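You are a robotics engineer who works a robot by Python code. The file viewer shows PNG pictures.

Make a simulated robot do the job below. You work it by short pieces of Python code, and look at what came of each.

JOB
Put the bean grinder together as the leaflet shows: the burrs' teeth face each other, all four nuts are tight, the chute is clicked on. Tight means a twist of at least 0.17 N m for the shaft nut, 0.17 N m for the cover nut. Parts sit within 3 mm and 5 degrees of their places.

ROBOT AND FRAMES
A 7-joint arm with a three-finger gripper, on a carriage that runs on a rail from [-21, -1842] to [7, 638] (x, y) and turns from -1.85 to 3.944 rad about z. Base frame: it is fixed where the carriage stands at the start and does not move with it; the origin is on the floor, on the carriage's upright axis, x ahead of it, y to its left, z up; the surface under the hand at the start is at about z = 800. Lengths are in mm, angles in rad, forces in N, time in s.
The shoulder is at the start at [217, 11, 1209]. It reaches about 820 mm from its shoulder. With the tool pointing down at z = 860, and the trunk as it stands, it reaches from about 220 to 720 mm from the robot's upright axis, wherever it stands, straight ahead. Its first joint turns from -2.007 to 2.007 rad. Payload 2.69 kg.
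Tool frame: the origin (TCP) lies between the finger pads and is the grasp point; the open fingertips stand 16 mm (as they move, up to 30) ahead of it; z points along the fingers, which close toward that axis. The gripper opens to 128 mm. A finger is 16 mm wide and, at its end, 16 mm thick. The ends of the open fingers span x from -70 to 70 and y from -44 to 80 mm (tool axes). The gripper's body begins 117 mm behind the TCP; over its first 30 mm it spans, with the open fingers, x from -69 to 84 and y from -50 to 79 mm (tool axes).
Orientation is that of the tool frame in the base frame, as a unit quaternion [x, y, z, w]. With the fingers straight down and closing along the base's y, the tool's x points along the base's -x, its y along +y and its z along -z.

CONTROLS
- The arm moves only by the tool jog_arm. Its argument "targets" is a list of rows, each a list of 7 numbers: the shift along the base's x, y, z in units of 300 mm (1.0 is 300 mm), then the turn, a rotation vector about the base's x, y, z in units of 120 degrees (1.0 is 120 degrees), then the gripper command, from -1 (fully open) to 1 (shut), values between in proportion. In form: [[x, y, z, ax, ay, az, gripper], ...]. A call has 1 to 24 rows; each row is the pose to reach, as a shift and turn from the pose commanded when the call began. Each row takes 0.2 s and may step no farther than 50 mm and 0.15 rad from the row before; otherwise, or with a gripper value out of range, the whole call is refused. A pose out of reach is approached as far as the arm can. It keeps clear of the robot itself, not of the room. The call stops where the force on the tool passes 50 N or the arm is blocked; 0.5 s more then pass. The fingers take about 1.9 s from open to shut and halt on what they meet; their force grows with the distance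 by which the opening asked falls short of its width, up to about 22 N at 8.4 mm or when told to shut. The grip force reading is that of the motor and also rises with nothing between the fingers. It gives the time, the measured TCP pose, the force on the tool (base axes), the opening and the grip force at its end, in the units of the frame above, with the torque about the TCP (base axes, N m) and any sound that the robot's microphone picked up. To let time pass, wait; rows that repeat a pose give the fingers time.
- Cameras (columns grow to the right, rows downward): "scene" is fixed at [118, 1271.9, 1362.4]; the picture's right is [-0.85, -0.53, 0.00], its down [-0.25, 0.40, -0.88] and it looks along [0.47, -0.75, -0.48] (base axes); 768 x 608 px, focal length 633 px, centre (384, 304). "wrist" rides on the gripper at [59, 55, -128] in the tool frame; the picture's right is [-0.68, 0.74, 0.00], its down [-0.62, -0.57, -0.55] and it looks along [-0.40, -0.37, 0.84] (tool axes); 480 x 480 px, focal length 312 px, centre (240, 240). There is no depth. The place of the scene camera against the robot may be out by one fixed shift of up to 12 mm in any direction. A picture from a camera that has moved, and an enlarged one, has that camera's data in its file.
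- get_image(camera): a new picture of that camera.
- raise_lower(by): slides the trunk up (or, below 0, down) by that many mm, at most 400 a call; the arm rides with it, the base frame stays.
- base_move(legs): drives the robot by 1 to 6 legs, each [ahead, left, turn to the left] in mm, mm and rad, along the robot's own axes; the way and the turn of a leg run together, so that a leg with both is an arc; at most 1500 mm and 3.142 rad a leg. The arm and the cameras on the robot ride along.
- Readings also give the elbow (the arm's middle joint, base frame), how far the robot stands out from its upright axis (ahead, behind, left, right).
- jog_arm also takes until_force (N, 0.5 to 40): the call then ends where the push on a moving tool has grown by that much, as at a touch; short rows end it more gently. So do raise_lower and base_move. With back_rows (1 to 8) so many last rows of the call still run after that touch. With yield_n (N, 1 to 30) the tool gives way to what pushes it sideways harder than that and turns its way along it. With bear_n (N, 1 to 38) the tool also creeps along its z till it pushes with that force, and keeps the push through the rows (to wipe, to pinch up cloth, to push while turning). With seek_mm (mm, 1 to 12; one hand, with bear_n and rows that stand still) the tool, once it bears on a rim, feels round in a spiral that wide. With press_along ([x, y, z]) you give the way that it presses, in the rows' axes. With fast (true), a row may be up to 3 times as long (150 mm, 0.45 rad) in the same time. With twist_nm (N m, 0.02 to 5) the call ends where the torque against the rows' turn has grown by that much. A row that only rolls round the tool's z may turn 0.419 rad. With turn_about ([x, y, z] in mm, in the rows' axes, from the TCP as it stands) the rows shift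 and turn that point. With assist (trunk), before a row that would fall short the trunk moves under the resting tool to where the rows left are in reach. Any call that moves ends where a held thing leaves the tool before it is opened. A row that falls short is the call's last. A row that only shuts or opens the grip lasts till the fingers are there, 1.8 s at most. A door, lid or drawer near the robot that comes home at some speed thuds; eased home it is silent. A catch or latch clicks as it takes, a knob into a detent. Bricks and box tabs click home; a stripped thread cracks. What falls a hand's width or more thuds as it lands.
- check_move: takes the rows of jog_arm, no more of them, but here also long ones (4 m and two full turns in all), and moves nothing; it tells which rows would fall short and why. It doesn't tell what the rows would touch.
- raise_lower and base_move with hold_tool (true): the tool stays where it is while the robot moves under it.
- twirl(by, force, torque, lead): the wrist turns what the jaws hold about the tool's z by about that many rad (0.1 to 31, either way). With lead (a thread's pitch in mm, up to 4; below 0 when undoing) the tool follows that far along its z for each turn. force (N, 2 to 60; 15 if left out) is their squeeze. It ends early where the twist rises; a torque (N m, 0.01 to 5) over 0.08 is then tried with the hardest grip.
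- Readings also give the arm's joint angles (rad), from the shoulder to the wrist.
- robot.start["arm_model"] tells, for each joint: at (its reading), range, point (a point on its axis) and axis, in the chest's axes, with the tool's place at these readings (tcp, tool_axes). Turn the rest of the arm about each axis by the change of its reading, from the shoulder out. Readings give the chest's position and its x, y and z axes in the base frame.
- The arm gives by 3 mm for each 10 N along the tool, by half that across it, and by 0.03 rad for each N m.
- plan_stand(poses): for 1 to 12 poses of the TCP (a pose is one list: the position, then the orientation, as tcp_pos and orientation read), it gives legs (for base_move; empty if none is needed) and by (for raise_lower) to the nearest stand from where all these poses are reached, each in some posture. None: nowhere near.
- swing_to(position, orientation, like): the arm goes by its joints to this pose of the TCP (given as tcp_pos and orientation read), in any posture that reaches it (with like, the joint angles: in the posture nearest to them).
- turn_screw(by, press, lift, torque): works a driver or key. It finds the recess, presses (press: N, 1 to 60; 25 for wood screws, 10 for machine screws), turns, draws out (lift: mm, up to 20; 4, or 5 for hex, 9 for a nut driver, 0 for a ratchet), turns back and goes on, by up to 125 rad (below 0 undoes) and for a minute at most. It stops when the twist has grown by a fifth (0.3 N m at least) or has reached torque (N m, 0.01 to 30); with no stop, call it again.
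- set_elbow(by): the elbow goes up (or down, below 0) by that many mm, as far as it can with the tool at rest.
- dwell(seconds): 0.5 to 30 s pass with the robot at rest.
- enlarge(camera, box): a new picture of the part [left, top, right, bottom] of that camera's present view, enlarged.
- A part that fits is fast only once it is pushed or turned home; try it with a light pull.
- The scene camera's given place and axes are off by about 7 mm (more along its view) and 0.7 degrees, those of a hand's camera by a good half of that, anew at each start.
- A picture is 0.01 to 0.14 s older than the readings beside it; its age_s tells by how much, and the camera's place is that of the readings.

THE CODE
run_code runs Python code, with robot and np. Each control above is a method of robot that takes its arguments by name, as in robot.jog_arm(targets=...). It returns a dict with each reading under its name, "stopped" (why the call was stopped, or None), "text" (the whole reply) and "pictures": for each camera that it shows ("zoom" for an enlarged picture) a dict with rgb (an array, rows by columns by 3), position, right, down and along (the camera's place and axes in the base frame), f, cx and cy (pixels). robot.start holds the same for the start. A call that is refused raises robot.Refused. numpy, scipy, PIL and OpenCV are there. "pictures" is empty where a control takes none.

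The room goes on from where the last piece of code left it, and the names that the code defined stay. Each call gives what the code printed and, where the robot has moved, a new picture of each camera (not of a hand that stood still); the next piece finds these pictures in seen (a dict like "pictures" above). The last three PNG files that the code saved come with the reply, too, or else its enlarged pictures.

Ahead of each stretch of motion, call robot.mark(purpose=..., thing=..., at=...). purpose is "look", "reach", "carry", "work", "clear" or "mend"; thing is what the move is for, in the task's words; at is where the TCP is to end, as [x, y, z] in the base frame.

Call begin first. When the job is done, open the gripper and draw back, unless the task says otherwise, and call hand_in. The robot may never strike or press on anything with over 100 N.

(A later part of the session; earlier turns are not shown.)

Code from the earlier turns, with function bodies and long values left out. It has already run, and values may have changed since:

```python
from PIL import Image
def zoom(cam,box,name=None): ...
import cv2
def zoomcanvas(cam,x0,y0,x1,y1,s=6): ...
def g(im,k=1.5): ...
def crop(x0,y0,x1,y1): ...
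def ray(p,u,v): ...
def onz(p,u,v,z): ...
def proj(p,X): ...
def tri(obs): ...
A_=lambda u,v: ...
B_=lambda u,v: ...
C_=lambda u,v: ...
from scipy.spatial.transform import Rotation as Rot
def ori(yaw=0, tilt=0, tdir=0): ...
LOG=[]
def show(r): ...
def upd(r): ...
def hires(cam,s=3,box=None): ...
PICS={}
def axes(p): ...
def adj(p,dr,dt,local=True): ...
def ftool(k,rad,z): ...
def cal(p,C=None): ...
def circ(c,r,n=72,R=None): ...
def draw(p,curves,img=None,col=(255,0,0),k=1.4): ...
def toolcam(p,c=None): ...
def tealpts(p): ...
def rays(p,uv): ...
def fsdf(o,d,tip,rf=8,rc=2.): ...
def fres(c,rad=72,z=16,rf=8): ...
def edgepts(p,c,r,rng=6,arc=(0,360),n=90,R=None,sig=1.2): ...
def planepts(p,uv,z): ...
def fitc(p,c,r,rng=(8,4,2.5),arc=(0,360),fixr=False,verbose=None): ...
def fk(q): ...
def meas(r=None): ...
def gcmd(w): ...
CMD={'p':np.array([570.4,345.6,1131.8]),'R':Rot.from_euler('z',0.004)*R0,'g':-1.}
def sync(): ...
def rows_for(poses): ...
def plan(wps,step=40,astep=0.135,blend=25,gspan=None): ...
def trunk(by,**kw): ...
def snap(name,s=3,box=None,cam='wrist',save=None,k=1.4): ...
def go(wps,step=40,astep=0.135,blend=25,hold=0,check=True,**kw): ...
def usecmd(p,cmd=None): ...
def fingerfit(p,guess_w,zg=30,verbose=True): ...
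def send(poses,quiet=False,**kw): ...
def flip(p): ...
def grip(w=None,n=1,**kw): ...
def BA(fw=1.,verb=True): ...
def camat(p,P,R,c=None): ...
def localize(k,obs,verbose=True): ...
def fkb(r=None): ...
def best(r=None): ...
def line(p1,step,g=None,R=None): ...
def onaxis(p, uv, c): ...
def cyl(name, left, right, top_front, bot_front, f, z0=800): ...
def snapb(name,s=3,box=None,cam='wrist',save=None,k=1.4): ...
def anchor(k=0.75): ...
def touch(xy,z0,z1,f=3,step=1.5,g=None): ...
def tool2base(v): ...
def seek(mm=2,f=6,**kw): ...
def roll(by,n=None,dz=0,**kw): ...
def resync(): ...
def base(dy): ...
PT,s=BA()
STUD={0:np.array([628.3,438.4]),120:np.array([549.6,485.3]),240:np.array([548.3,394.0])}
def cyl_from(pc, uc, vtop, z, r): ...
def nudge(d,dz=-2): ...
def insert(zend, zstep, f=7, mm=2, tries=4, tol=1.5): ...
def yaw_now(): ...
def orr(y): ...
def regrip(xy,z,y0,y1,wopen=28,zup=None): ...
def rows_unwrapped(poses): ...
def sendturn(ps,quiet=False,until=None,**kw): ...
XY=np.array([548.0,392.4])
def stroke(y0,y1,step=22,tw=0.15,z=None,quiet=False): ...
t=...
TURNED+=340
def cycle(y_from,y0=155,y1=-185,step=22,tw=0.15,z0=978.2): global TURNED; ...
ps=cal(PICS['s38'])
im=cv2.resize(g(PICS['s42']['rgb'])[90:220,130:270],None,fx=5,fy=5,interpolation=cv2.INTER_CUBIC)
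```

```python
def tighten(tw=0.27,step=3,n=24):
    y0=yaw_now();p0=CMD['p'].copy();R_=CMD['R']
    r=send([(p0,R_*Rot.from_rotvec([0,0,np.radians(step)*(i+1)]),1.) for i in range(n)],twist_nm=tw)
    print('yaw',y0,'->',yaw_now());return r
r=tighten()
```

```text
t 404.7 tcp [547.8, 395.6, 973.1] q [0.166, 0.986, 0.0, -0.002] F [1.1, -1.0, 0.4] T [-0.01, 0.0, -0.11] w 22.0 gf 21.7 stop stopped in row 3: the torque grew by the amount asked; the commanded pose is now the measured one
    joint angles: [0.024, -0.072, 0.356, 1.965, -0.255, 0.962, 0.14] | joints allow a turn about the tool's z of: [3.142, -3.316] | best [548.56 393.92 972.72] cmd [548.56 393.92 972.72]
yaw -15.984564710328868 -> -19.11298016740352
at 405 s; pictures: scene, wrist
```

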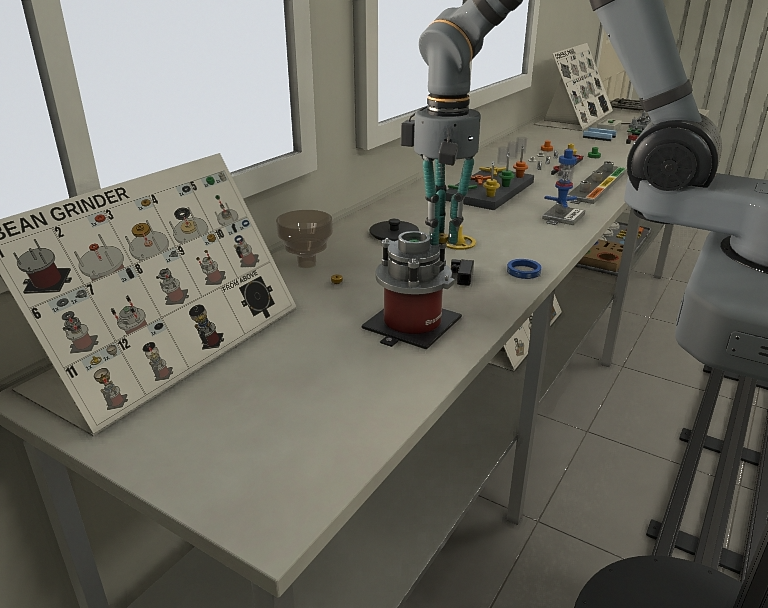

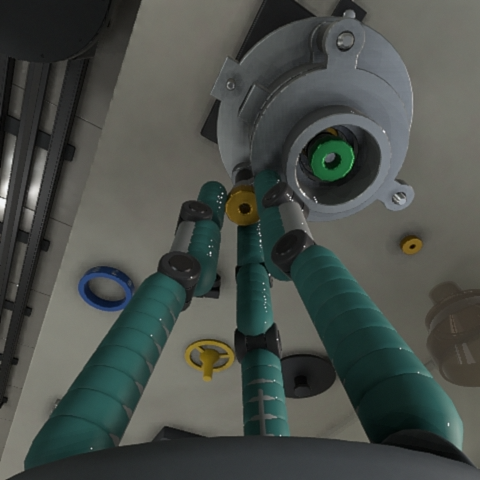

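```python
def hold_turn(deg):
    R_=CMD['R']*Rot.from_rotvec([0,0,np.radians(deg)])
    r=send([(CMD['p'],R_,1.)]*3);print('yaw',yaw_now());return r
r=hold_turn(1.5)
```

```text
t 405.3 tcp [547.9, 395.6, 973.1] q [0.173, 0.985, 0.0, -0.003] F [-1.9, 1.2, -0.3] T [0.03, -0.01, 0.23] w 22.0 gf 22.1 stop None
    mean force: [-1.06, 1.58, -0.56] | joint angles: [0.024, -0.068, 0.358, 1.962, -0.253, 0.963, 0.15] | joints allow a turn about the tool's z of: [3.142, -3.316] | best [548.9  393.68 972.71] cmd [548.56 393.92 972.72]
yaw -19.922857509625985
at 405 s; pictures: scene, wrist
```

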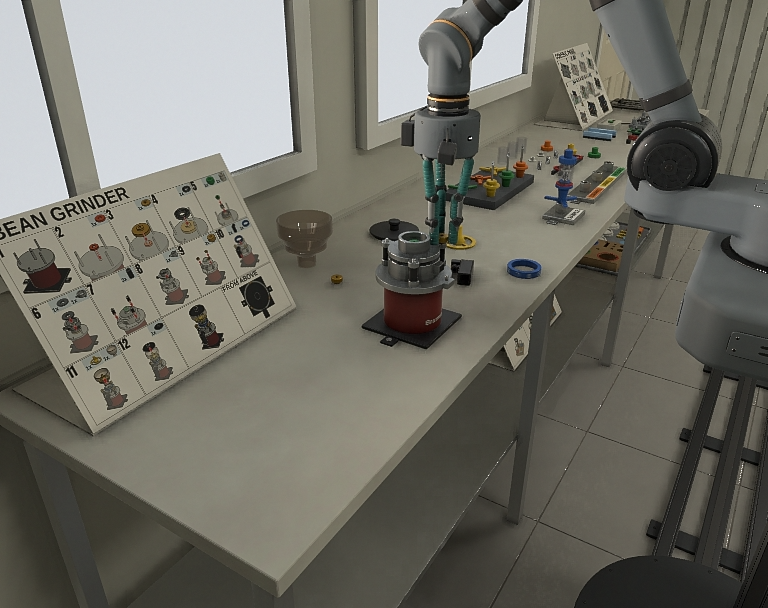

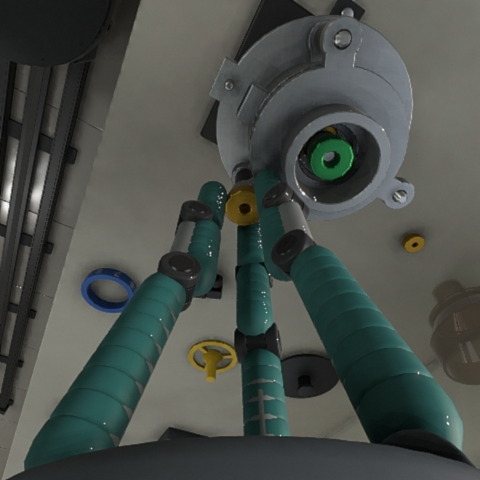

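```python
robot.mark(purpose='clear',thing='cover nut',at=[*STUD[240],1002])
out=np.array([np.cos(np.radians(239)),np.sin(np.radians(239)),0])
p0=CMD['p'].copy()
r=send([(p0+out*0.8,CMD['R'],gcmd(25.2)),(p0+out*1.0,CMD['R'],gcmd(25.2)),(p0+out*1.0,CMD['R'],gcmd(25.2))])
r=go([(p0+out+[0,0,28],ori(-20),gcmd(25.5))],step=14)
robot.mark(purpose='reach',thing='cover nut',at=[675.5,290.5,832])
r=go([((600,330,1003),ori(50),gcmd(33)),((675.5,290,905),ori(150),gcmd(34)),((675.5,290,862),)],blend=25,astep=0.14)
p=snapb('w43',3,(120,100,380,300),save='a.png');pc=cal(p)
c,rr=fitc(pc,[675.5,290.5,812.5],11,rng=(20,8,3),verbose='nut rim');fitc(pc,c,3.5,rng=(6,3),verbose='nut hole');
snapb('s43',6,(390,215,470,285),'scene',save='b.png');
```

```text
t 406.3 tcp [548.2, 394.9, 972.9] q [0.175, 0.985, 0.002, -0.003] F [-0.2, 0.6, 0.5] T [0.03, 0.0, 0.02] w 25.0 gf 0.0 stop None
    joint angles: [0.024, -0.066, 0.358, 1.96, -0.255, 0.965, 0.15] | joints allow a turn about the tool's z of: [3.142, -3.316] | best [549.34 392.71 972.78] cmd [548.05 393.07 972.72]
t 407.4 tcp [547.8, 393.7, 1002.6] q [0.17, 0.985, 0.001, -0.001] F [-0.2, 0.7, -1.0] T [0.02, -0.02, 0.01] w 25.0 gf 0.0 stop None
    joint angles: [0.03, -0.075, 0.304, 1.906, -0.293, 1.094, 0.105] | joints allow a turn about the tool's z of: [3.142, -3.316] | best [ 548.73  392.28 1001.93] cmd [ 548.05  393.07 1000.72]
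t 412.4 tcp [676.3, 292.4, 864.5] q [0.967, -0.256, -0.002, 0.001] F [1.5, 0.0, 0.0] T [-0.01, -0.03, -0.02] w 33.6 gf 0.1 stop None
    joint angles: [0.415, -0.349, 1.002, 1.208, -0.297, 1.096, -2.967] | joints allow a turn about the tool's z of: [6.283, 0.0] | best [677.14 290.2  863.84] cmd [675.5 290.  862. ]
nut rim [675.99 292.12 812.5 ] dia 21.91 n 88 mad 0.11
nut hole [676.07 292.11 812.5 ] dia 6.83 n 90 mad 0.06
at 412 s; pictures: scene, wrist, a.png, b.png
```

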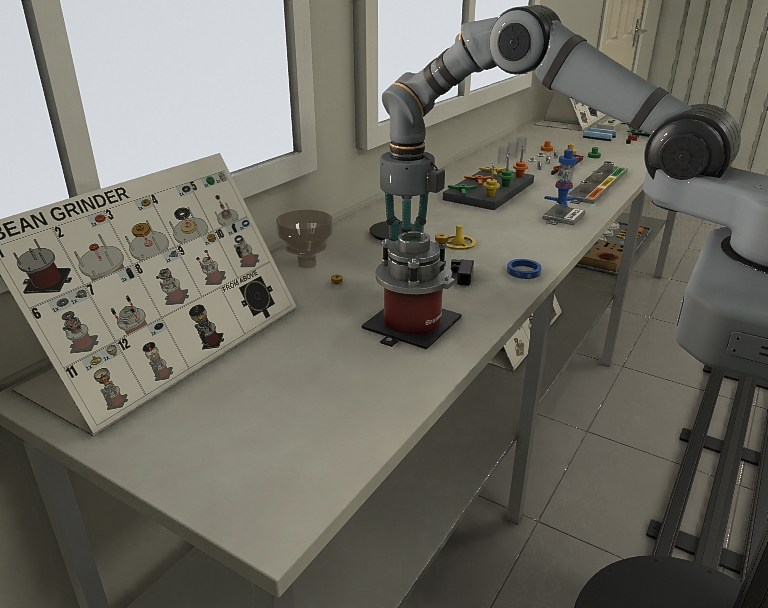

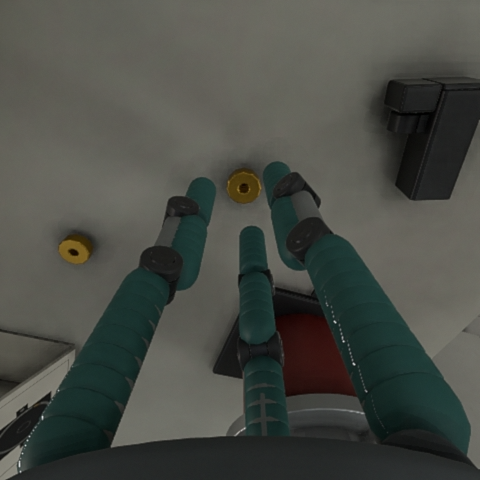

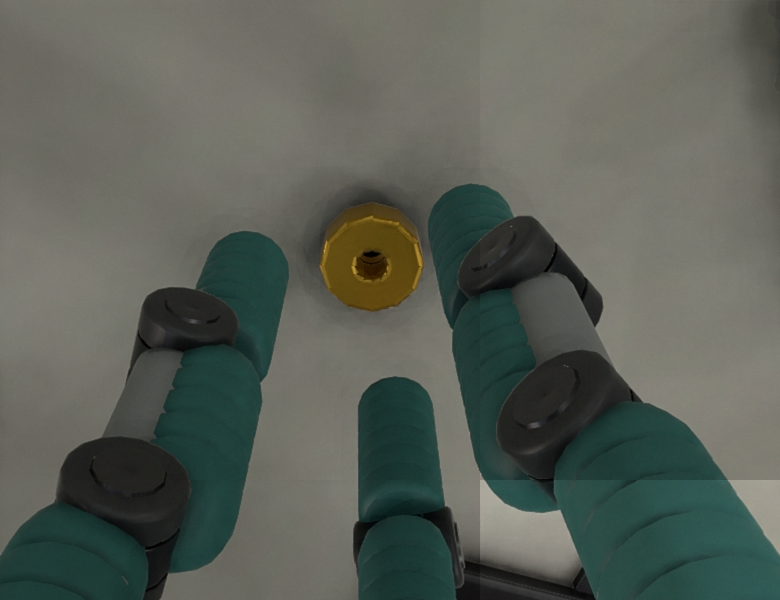

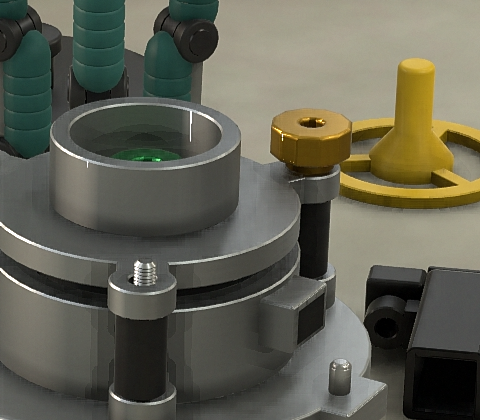

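```python
snapb('ch4',6,(360,60,480,220))
CMD['p']+=[0.8,0,1.0]
r=go([((676,291.8,832.5),None,gcmd(32))],step=14)
r=grip();NZ=best()[2]-800
robot.mark(purpose='carry',thing='cover nut',at=[*STUD[0],979])
r=go([((676,291.8,940),),((650,380,1006),ori(153)),((*STUD[0],1006),),((*STUD[0],996),)],step=35,blend=25,quiet=True)
r=go([((*STUD[0],985),)],step=6)
p=snapb('w44',6,(164,110,324,270),save='a.png',k=1.5);snapb('s44',6,(360,205,460,285),'scene',save='b.png');
```

```text
t 413.6 tcp [674.9, 293.2, 832.5] q [0.966, -0.257, 0.001, -0.002] F [0.2, 0.0, -0.2] T [-0.02, 0.0, 0.03] w 32.4 gf 0.1 stop None
    joint angles: [0.422, -0.361, 1.061, 1.227, -0.26, 0.993, -2.936] | joints allow a turn about the tool's z of: [6.283, 0.0] | best [676.33 291.78 831.95] cmd [676.  291.8 832.5]
t 414.4 tcp [674.9, 293.2, 832.4] q [0.966, -0.257, 0.001, -0.002] F [0.5, 0.5, 1.1] T [-0.04, -0.04, 0.02] w 21.5 gf 22.0 stop None
    mean force: [-0.3, 0.06, -0.21] | joint angles: [0.422, -0.361, 1.061, 1.229, -0.26, 0.993, -2.936] | joints allow a turn about the tool's z of: [6.283, 0.0] | best [675.95 291.8  831.67] cmd [676.  291.8 832.5]
t 417.9 tcp [625.7, 441.0, 984.1] q [0.973, -0.233, 0.0, -0.001] F [-0.3, -0.1, -1.1] T [0.02, -0.02, 0.01] w 21.5 gf 21.8 stop None
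    joint angles: [0.379, -0.642, 0.672, 1.344, -0.372, 1.33, -2.77] | joints allow a turn about the tool's z of: [5.934, -0.175] | best [626.17 438.61 984.08] cmd [628.3 438.4 985. ]
at 418 s; pictures: scene, wrist, a.png, b.png
```

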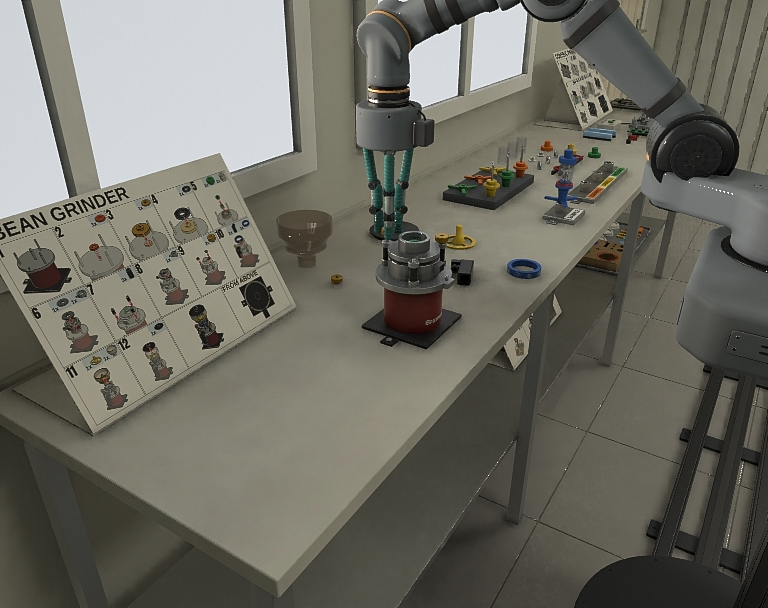

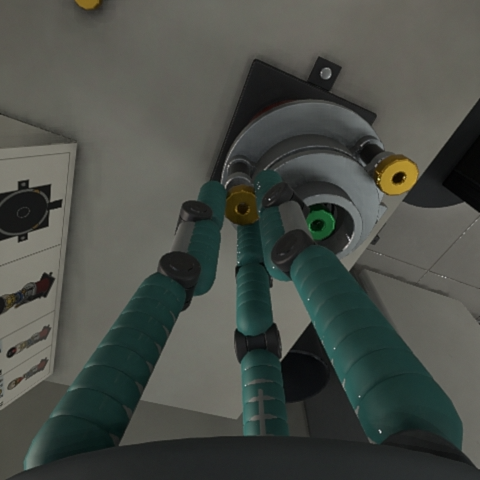

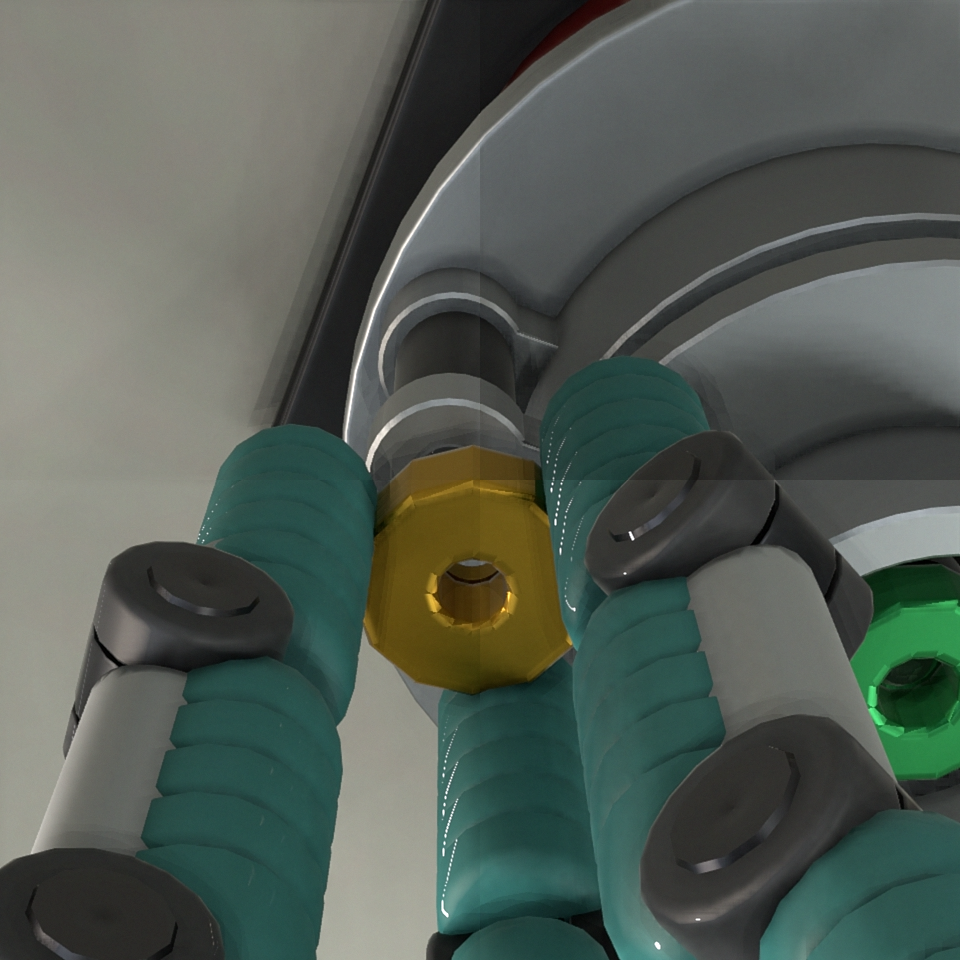

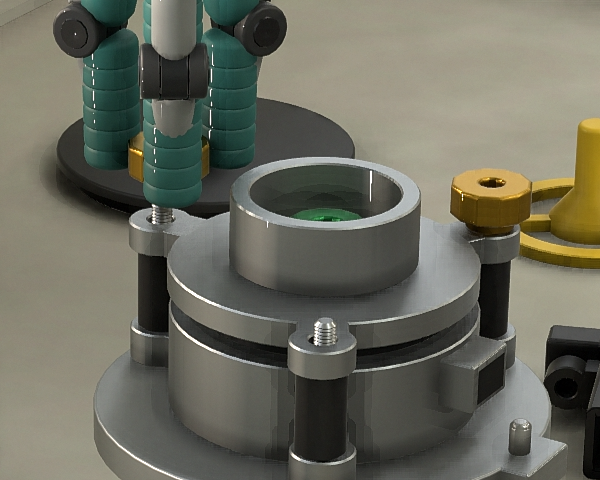

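```python
pc=toolcam(p);zb=best()[2]
nb,_=fitc(pc,[0,0,NZ-12.5],3.5,rng=(10,6,3),verbose='bore')
lg,_=fitc(pc,[2.5,-1.5,zb-941.7],8.4,rng=(14,6,3),arc=(0,100),fixr=True,verbose='lug top')
print('by lug',tool2base(lg-nb),'by readings',STUD[0]-best()[:2]-tool2base(nb)[:2])
pf=snapb('w44f',3);pw=cal(pf)
for nm,c0,r0 in [('nut1',[548.5,393.9,954.3],3.4),('green',[575.5,439.4,952.5],4.4)]:fitc(pw,c0,r0,rng=(12,6,3),verbose=nm)
print(planepts(pw,np.array([[977,221.]]),806.9),PT['screw'])
```

```text
bore [ 0.51 -0.46 19.17] dia 6.76 n 83 mad 0.07
lug top [ 2.42 -0.83 42.38] dia 16.80 n 80 mad 0.12
by lug [ 1.88 -0.54  0.  ] by readings [ 1.47 -0.39]
nut1 [548.91 394.23 954.3 ] dia 8.02 n 82 mad 0.09
green [575.72 439.2  952.5 ] dia 9.56 n 87 mad 0.20
[[575.59 363.88 806.9 ]] [576.14 515.91 806.98]
at 418 s; pictures: 850_zoom.png, 851_zoom.png, 852_zoom.png
```

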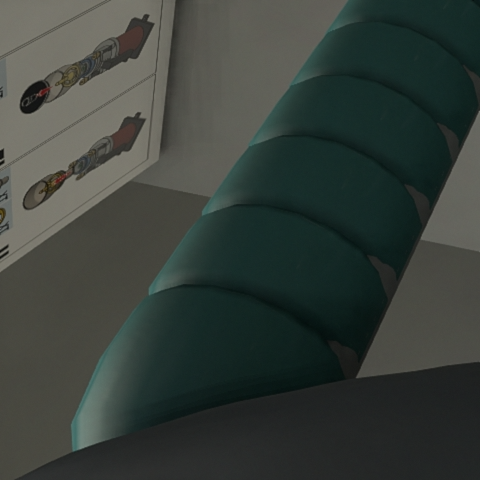

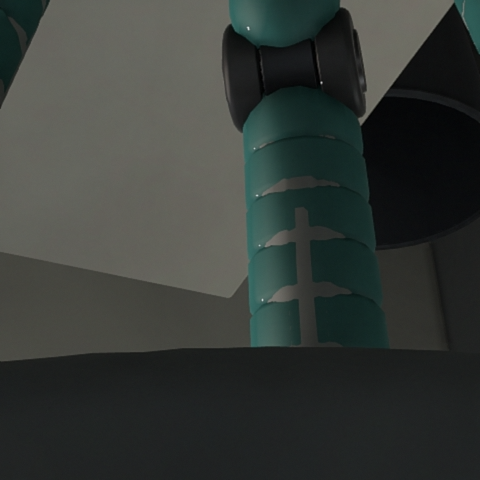

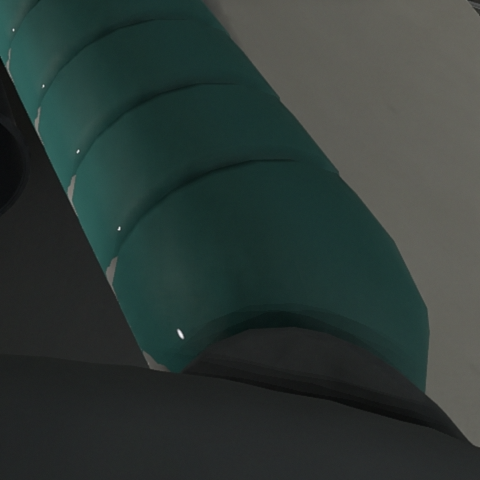

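```python
nudge([1.5,-0.45],-3)
r=touch(CMD['p'][:2],CMD['p'][2]-1,972,f=4,step=1)
Z0=best()[2];XY=CMD['p'][:2].copy()
p=snapb('w45',6,(164,110,324,270),save='a.png',k=1.5);pc=toolcam(p);zb=best()[2]
nb,_=fitc(pc,[0,0,NZ-12.5],3.5,rng=(10,6,3),verbose='bore');lg,_=fitc(pc,[0.7,-0.3,zb-941.7],8.4,rng=(8,5,3),arc=(0,100),fixr=True,verbose='lug top');print(tool2base(lg-nb),Z0-NZ)
```

```text
nudge wanted [ 1.5  -0.45] got [ 2.17 -0.   -2.03]
t 420.3 tcp [627.4, 440.8, 977.7] q [0.973, -0.233, -0.001, -0.002] F [-1.6, 2.7, -0.1] T [0.03, -0.03, 0.0] w 21.5 gf 21.8 stop stopped in row 7: the force on the tool changed by as much as was asked; the commanded pose now lies on the row's line, as far along as the tool got
    joint angles: [0.38, -0.642, 0.688, 1.344, -0.363, 1.311, -2.765] | joints allow a turn about the tool's z of: [5.934, -0.175] | best [627.84 438.9  977.44] cmd [629.8  437.95 977.44]
bore [ 0.46 -0.48 19.17] dia 6.74 n 85 mad 0.07
lug top [ 0.87 -0.61 35.74] dia 16.80 n 86 mad 0.02
[ 0.43 -0.07  0.  ] 945.7693730430245
at 420 s; pictures: scene, wrist, a.png
```

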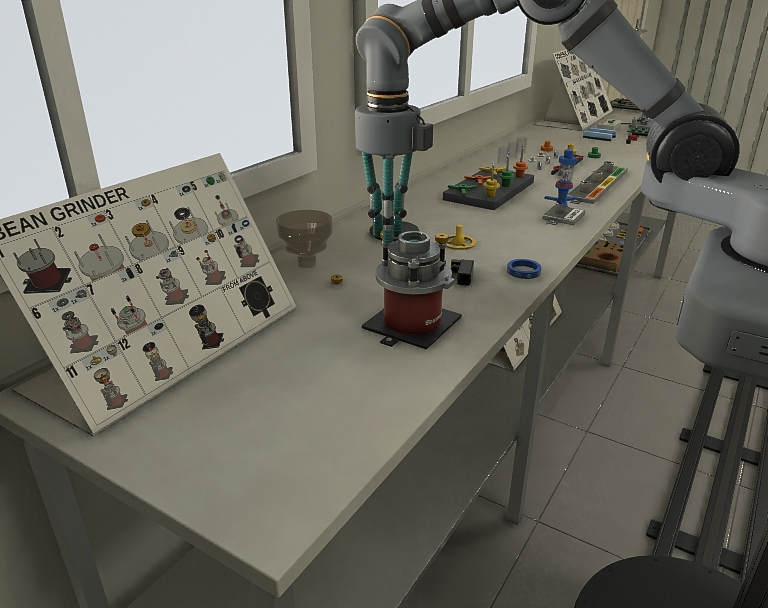

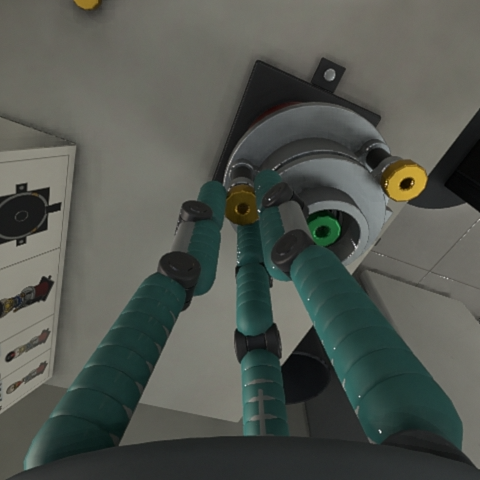

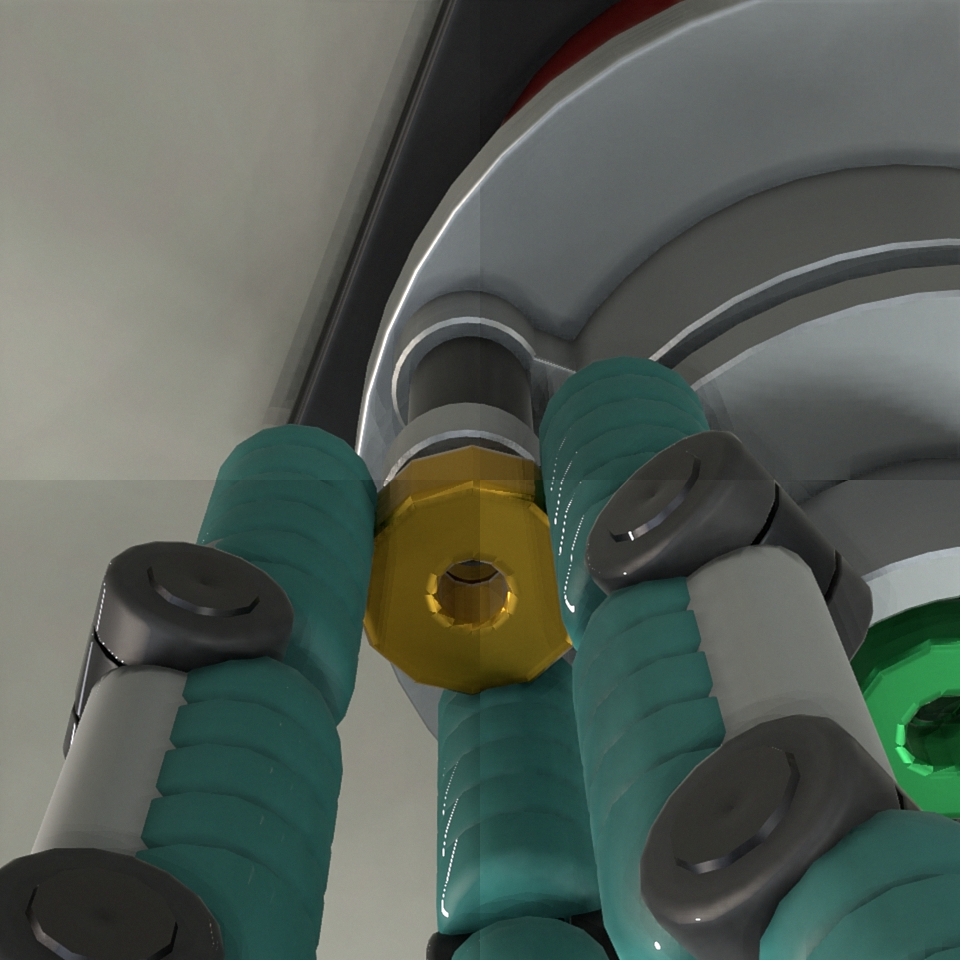

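```python
robot.mark(purpose='work',thing='cover nut',at=[*STUD[0],973])
XY=XY+[-0.1,0.2]
n=16;ys=153+(-183-153)*np.arange(1,n+1)/n
r=send([(np.array([*XY,CMD['p'][2]]),ori(y),1.) for y in ys],bear_n=3,twist_nm=0.15);print(yaw_now(),Z0-best()[2])
TURNED=336
```

```text
t 424.0 tcp [628.6, 440.5, 977.2] q [1.0, -0.026, 0.001, 0.0] F [-1.7, 2.7, 3.5] T [0.0, 0.03, 0.03] w 21.5 gf 21.9 stop None
    joint angles: [-0.197, 0.138, 0.607, 1.501, -0.335, 1.213, 2.934] | joints allow a turn about the tool's z of: [0.175, -6.109] | best [628.63 438.64 976.96] cmd [628.63 438.64 976.96]
-182.97870647774926 0.48191174524185953
at 424 s; pictures: scene, wrist
```

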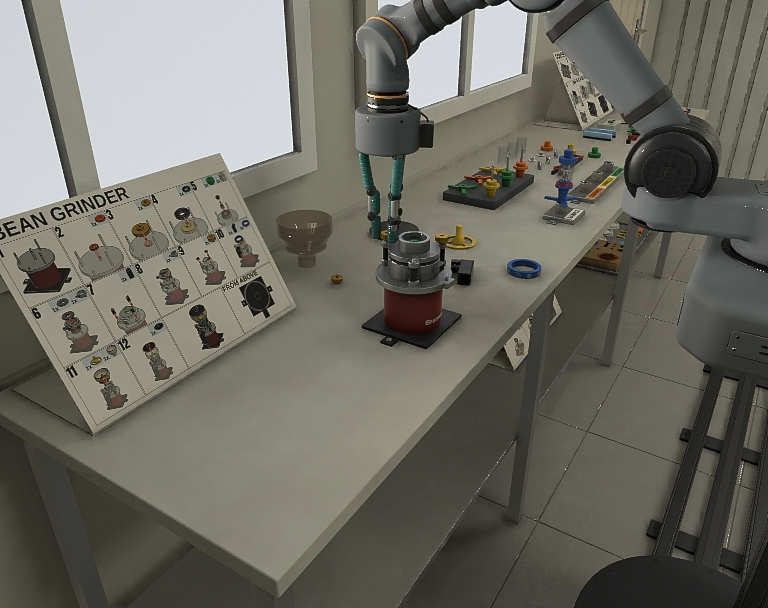

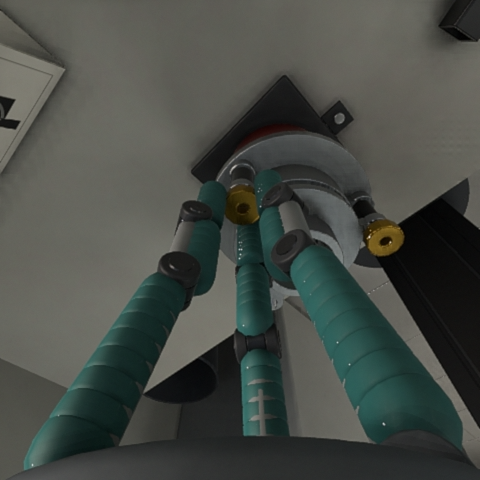

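```python
CMD['p']=np.array([*XY,976.0]);CMD['R']=ori(-183)
for i in range(3):
    r=cycle(-183,153,-183,z0=978.0)
    if r['stopped']:break
print(TURNED)
snapb('s46',6,(360,215,440,275),'scene',save='b.png');
```

```text
open at [628.49 438.38 975.34] F gripped [1.4, 1.9, 0.1] end F [1.1, 4.0, -0.3] T [0.03, 0.02, 0.02] w 21.7 yaw -182.7 z 975.0 None
open at [629.21 437.99 974.8 ] F gripped [-1.3, 1.5, -0.7] end F [-2.8, 2.5, -0.4] T [-0.01, -0.05, 0.03] w 21.6 yaw -183.3 z 973.5 None
open at [626.84 437.24 974.7 ] F gripped [4.4, 1.7, 0.6] end F [0.8, 4.0, -0.1] T [-0.05, 0.01, 0.01] w 22.0 yaw -183.0 z 973.7 None
1344
at 453 s; pictures: scene, wrist, b.png
```

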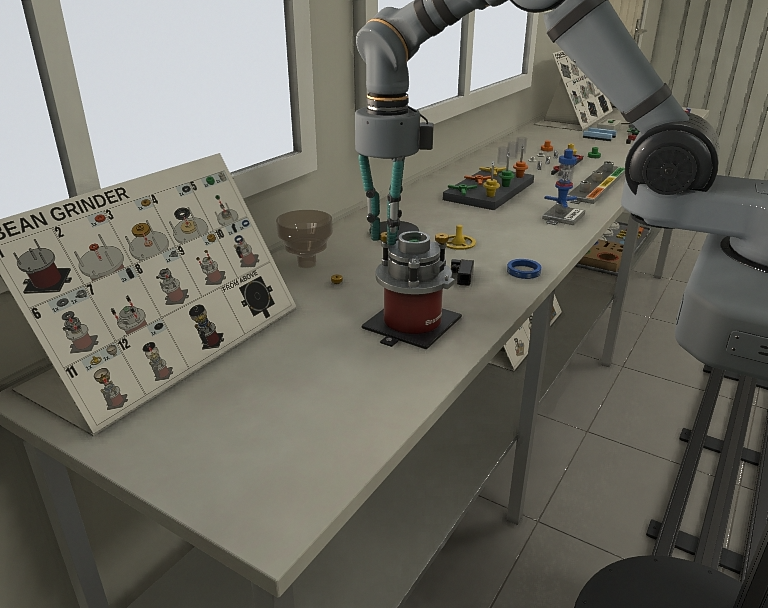

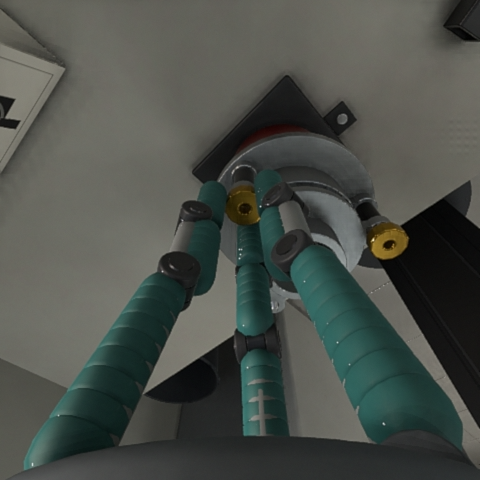

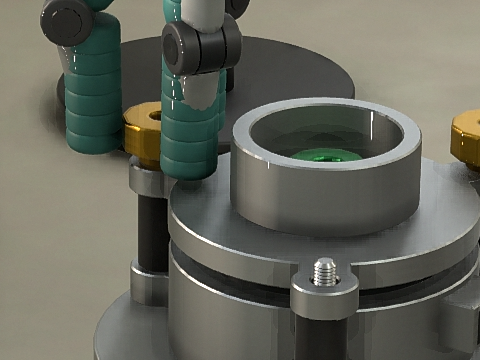

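```python
XY=XY+[0,0.4]
r=cycle(-183,30,-162,step=8,tw=0.22,z0=978.0)
```

```text
open at [627.82 437.17 973.32] F gripped [-1.3, 1.2, 0.4] end F [-0.1, 0.5, -0.1] T [0.02, 0.0, -0.1] w 21.4 yaw -89.0 z 973.5 stopped in row 16: the torque grew by the amount asked; the commanded pose is now the measured one
at 462 s; pictures: scene, wrist
```

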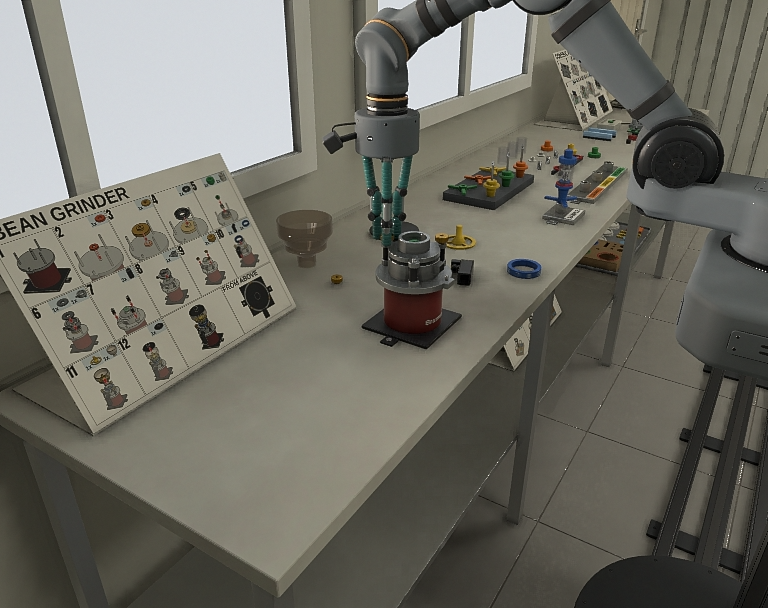

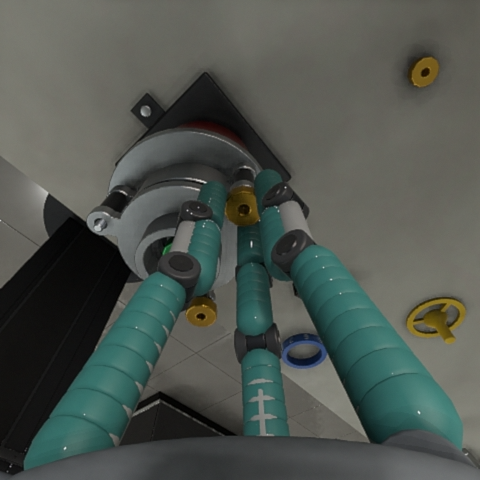

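```python
r=hold_turn(1.9)
```

```text
t 462.4 tcp [629.1, 441.5, 973.1] q [0.708, 0.706, 0.0, -0.003] F [1.1, 0.4, -0.3] T [-0.01, -0.01, 0.23] w 22.0 gf 21.7 stop None
    mean force: [0.03, 0.58, 0.39] | joint angles: [0.089, -0.255, 0.627, 1.485, -0.328, 1.211, 1.419] | joints allow a turn about the tool's z of: [1.745, -4.363] | best [629.39 439.17 973.44] cmd [629.12 438.73 973.47]
yaw -90.16156549025307
at 462 s; pictures: scene, wrist
```

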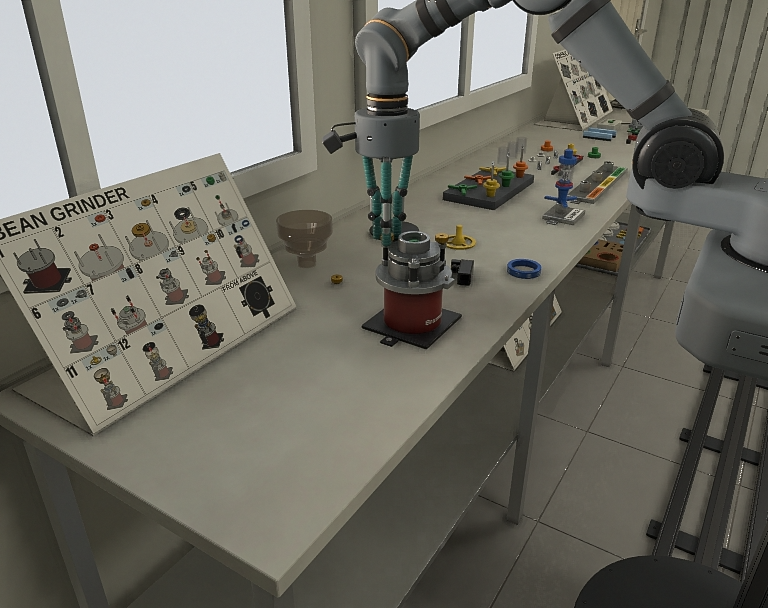

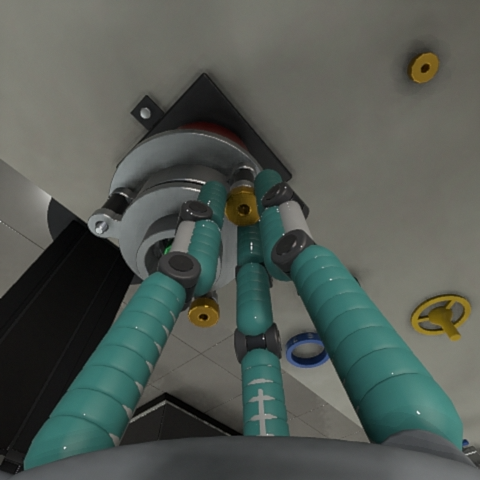

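```python
r=hold_turn(1.0)
```

```text
t 463.1 tcp [629.1, 441.5, 973.1] q [0.714, 0.7, 0.001, -0.003] F [0.4, 0.4, 0.3] T [-0.02, 0.01, 0.21] w 22.0 gf 21.9 stop None
    mean force: [-0.03, -0.11, 0.41] | joint angles: [0.087, -0.251, 0.625, 1.487, -0.328, 1.211, 1.436] | joints allow a turn about the tool's z of: [1.745, -4.538] | best [629.26 438.86 973.59] cmd [629.12 438.73 973.47]
yaw -91.13406764440687
at 463 s; pictures: scene, wrist
```

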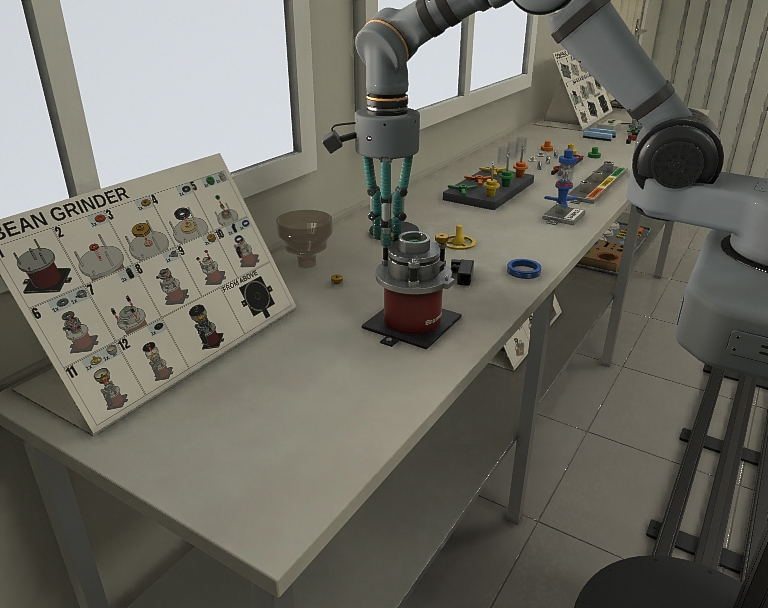

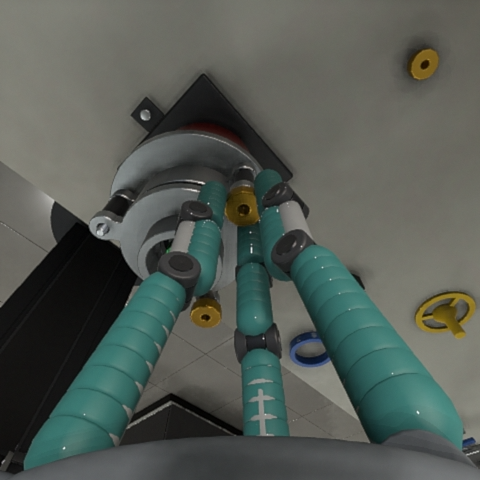

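```python
pa=snapb('n_a',6,(214,180,274,240))
R_=CMD['R']
r=send([(CMD['p'],R_*Rot.from_rotvec([0,0,np.radians(a)]),1.) for a in (2,4,6,6,6)]);print(yaw_now())
pb=snapb('n_b',6,(214,180,274,240))
Image.fromarray(cv2.resize(np.hstack([g(pa['rgb']),g(pb['rgb'])]),None,fx=1.6,fy=1.6,interpolation=cv2.INTER_CUBIC)).save('a.png')
```

```text
t 464.2 tcp [629.2, 441.5, 973.1] q [0.751, 0.661, 0.0, -0.002] F [1.1, 0.0, 2.9] T [-0.04, -0.02, 0.21] w 21.6 gf 21.7 stop None
    mean force: [1.14, -0.37, 2.89] | joint angles: [0.075, -0.236, 0.623, 1.492, -0.326, 1.206, 1.541] | joints allow a turn about the tool's z of: [1.571, -4.538] | best [629.2  439.19 973.57] cmd [629.12 438.73 973.47]
-97.29390014520673
at 464 s; pictures: scene, wrist, a.png
```

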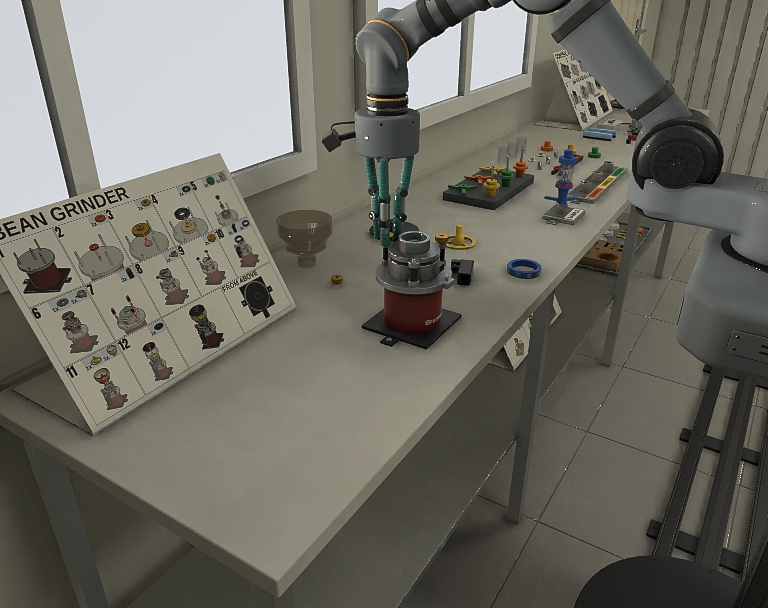

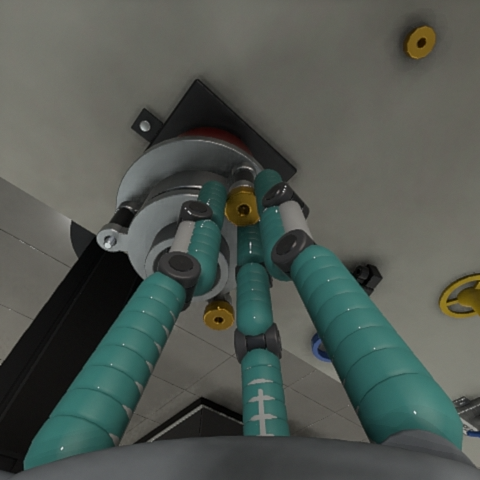

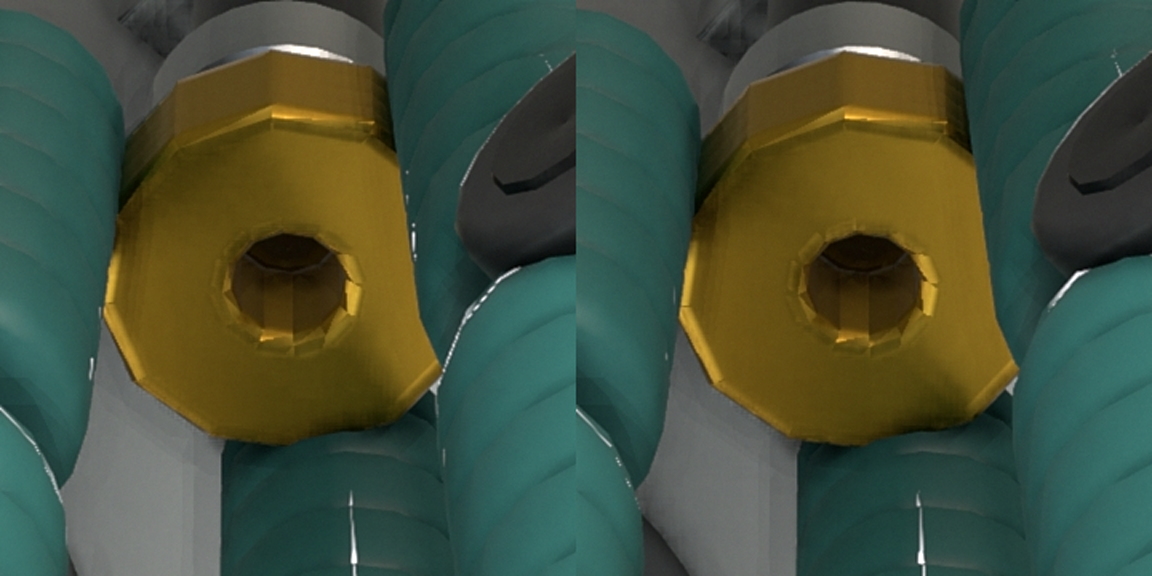

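```python
R_=CMD['R']
r=send([(CMD['p'],R_*Rot.from_rotvec([0,0,np.radians(a)]),1.) for a in (4,8,12,12,12)]);print(yaw_now())
```

```text
t 465.5 tcp [629.5, 441.0, 973.0] q [0.815, 0.579, 0.0, -0.004] F [0.7, -0.4, -0.1] T [-0.01, -0.03, 0.29] w 21.6 gf 21.8 stop None
    mean force: [1.45, -0.86, 0.62] | joint angles: [0.051, -0.201, 0.623, 1.491, -0.325, 1.211, 1.731] | joints allow a turn about the tool's z of: [1.396, -4.712] | best [629.53 438.79 973.49] cmd [629.12 438.73 973.47]
-109.21691886018934
at 466 s; pictures: scene, wrist
```

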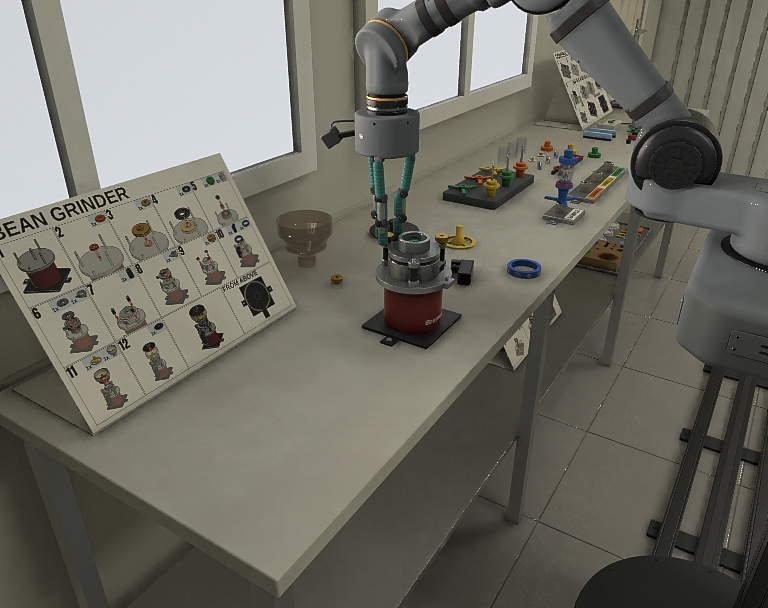

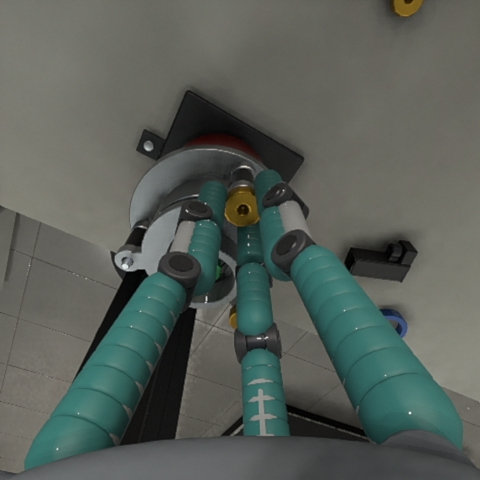

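```python
robot.mark(purpose='clear',thing='cover nut',at=[*STUD[0],1002])
p0=CMD['p'].copy()
r=send([(p0,CMD['R'],gcmd(28))],quiet=True)
r=go([(p0+[0,0,28],ori(-105),gcmd(29))],step=16,quiet=True)
robot.mark(purpose='reach',thing='cover nut',at=[776.8,378.5,833])
zt=ori(150,9).apply([0,0,1]);N2g=np.array([776.7,378.5,833.2])
r=go([((670,410,1000),ori(-10),gcmd(33)),((720,385,950),ori(100,6)),(N2g-zt*32,ori(150,9),gcmd(34))],blend=20,astep=0.14,check='warn')
p=snapb('w47',3,(120,100,380,300),save='a.png');pc=cal(p)
c,rr=fitc(pc,[780.8,378.5,812.5],11,rng=(20,8,3),verbose='nut rim');fitc(pc,c,3.5,rng=(6,3),verbose='nut hole');
snapb('s47',6,(300,200,440,300),'scene',save='b.png');
```

```text
CHECK: would fall short: row 13, 14, 15, 16, 17 (row 13: joint 4, 7 at its end (1 is at the shoulder); short by 2.0 mm and 0.82 rad; another posture of the arm reaches the last pose; with assist the robot looks for a place from which the rows are in reach)
t 474.7 tcp [771.3, 381.3, 866.1] q [0.964, -0.254, 0.074, -0.021] F [-0.4, -0.3, -0.6] T [0.03, 0.05, 0.0] w 33.0 gf 0.2 stop None
    joint angles: [0.243, -0.302, 1.227, 0.717, -0.353, 1.229, -2.883] | joints allow a turn about the tool's z of: [6.109, 0.0] | best [771.56 378.11 866.28] cmd [771.69 378.5  864.81]
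nut rim [781.02 379.91 812.5 ] dia 21.98 n 90 mad 0.12
nut hole [780.98 379.95 812.5 ] dia 7.01 n 90 mad 0.11
at 475 s; pictures: scene, wrist, a.png, b.png
```

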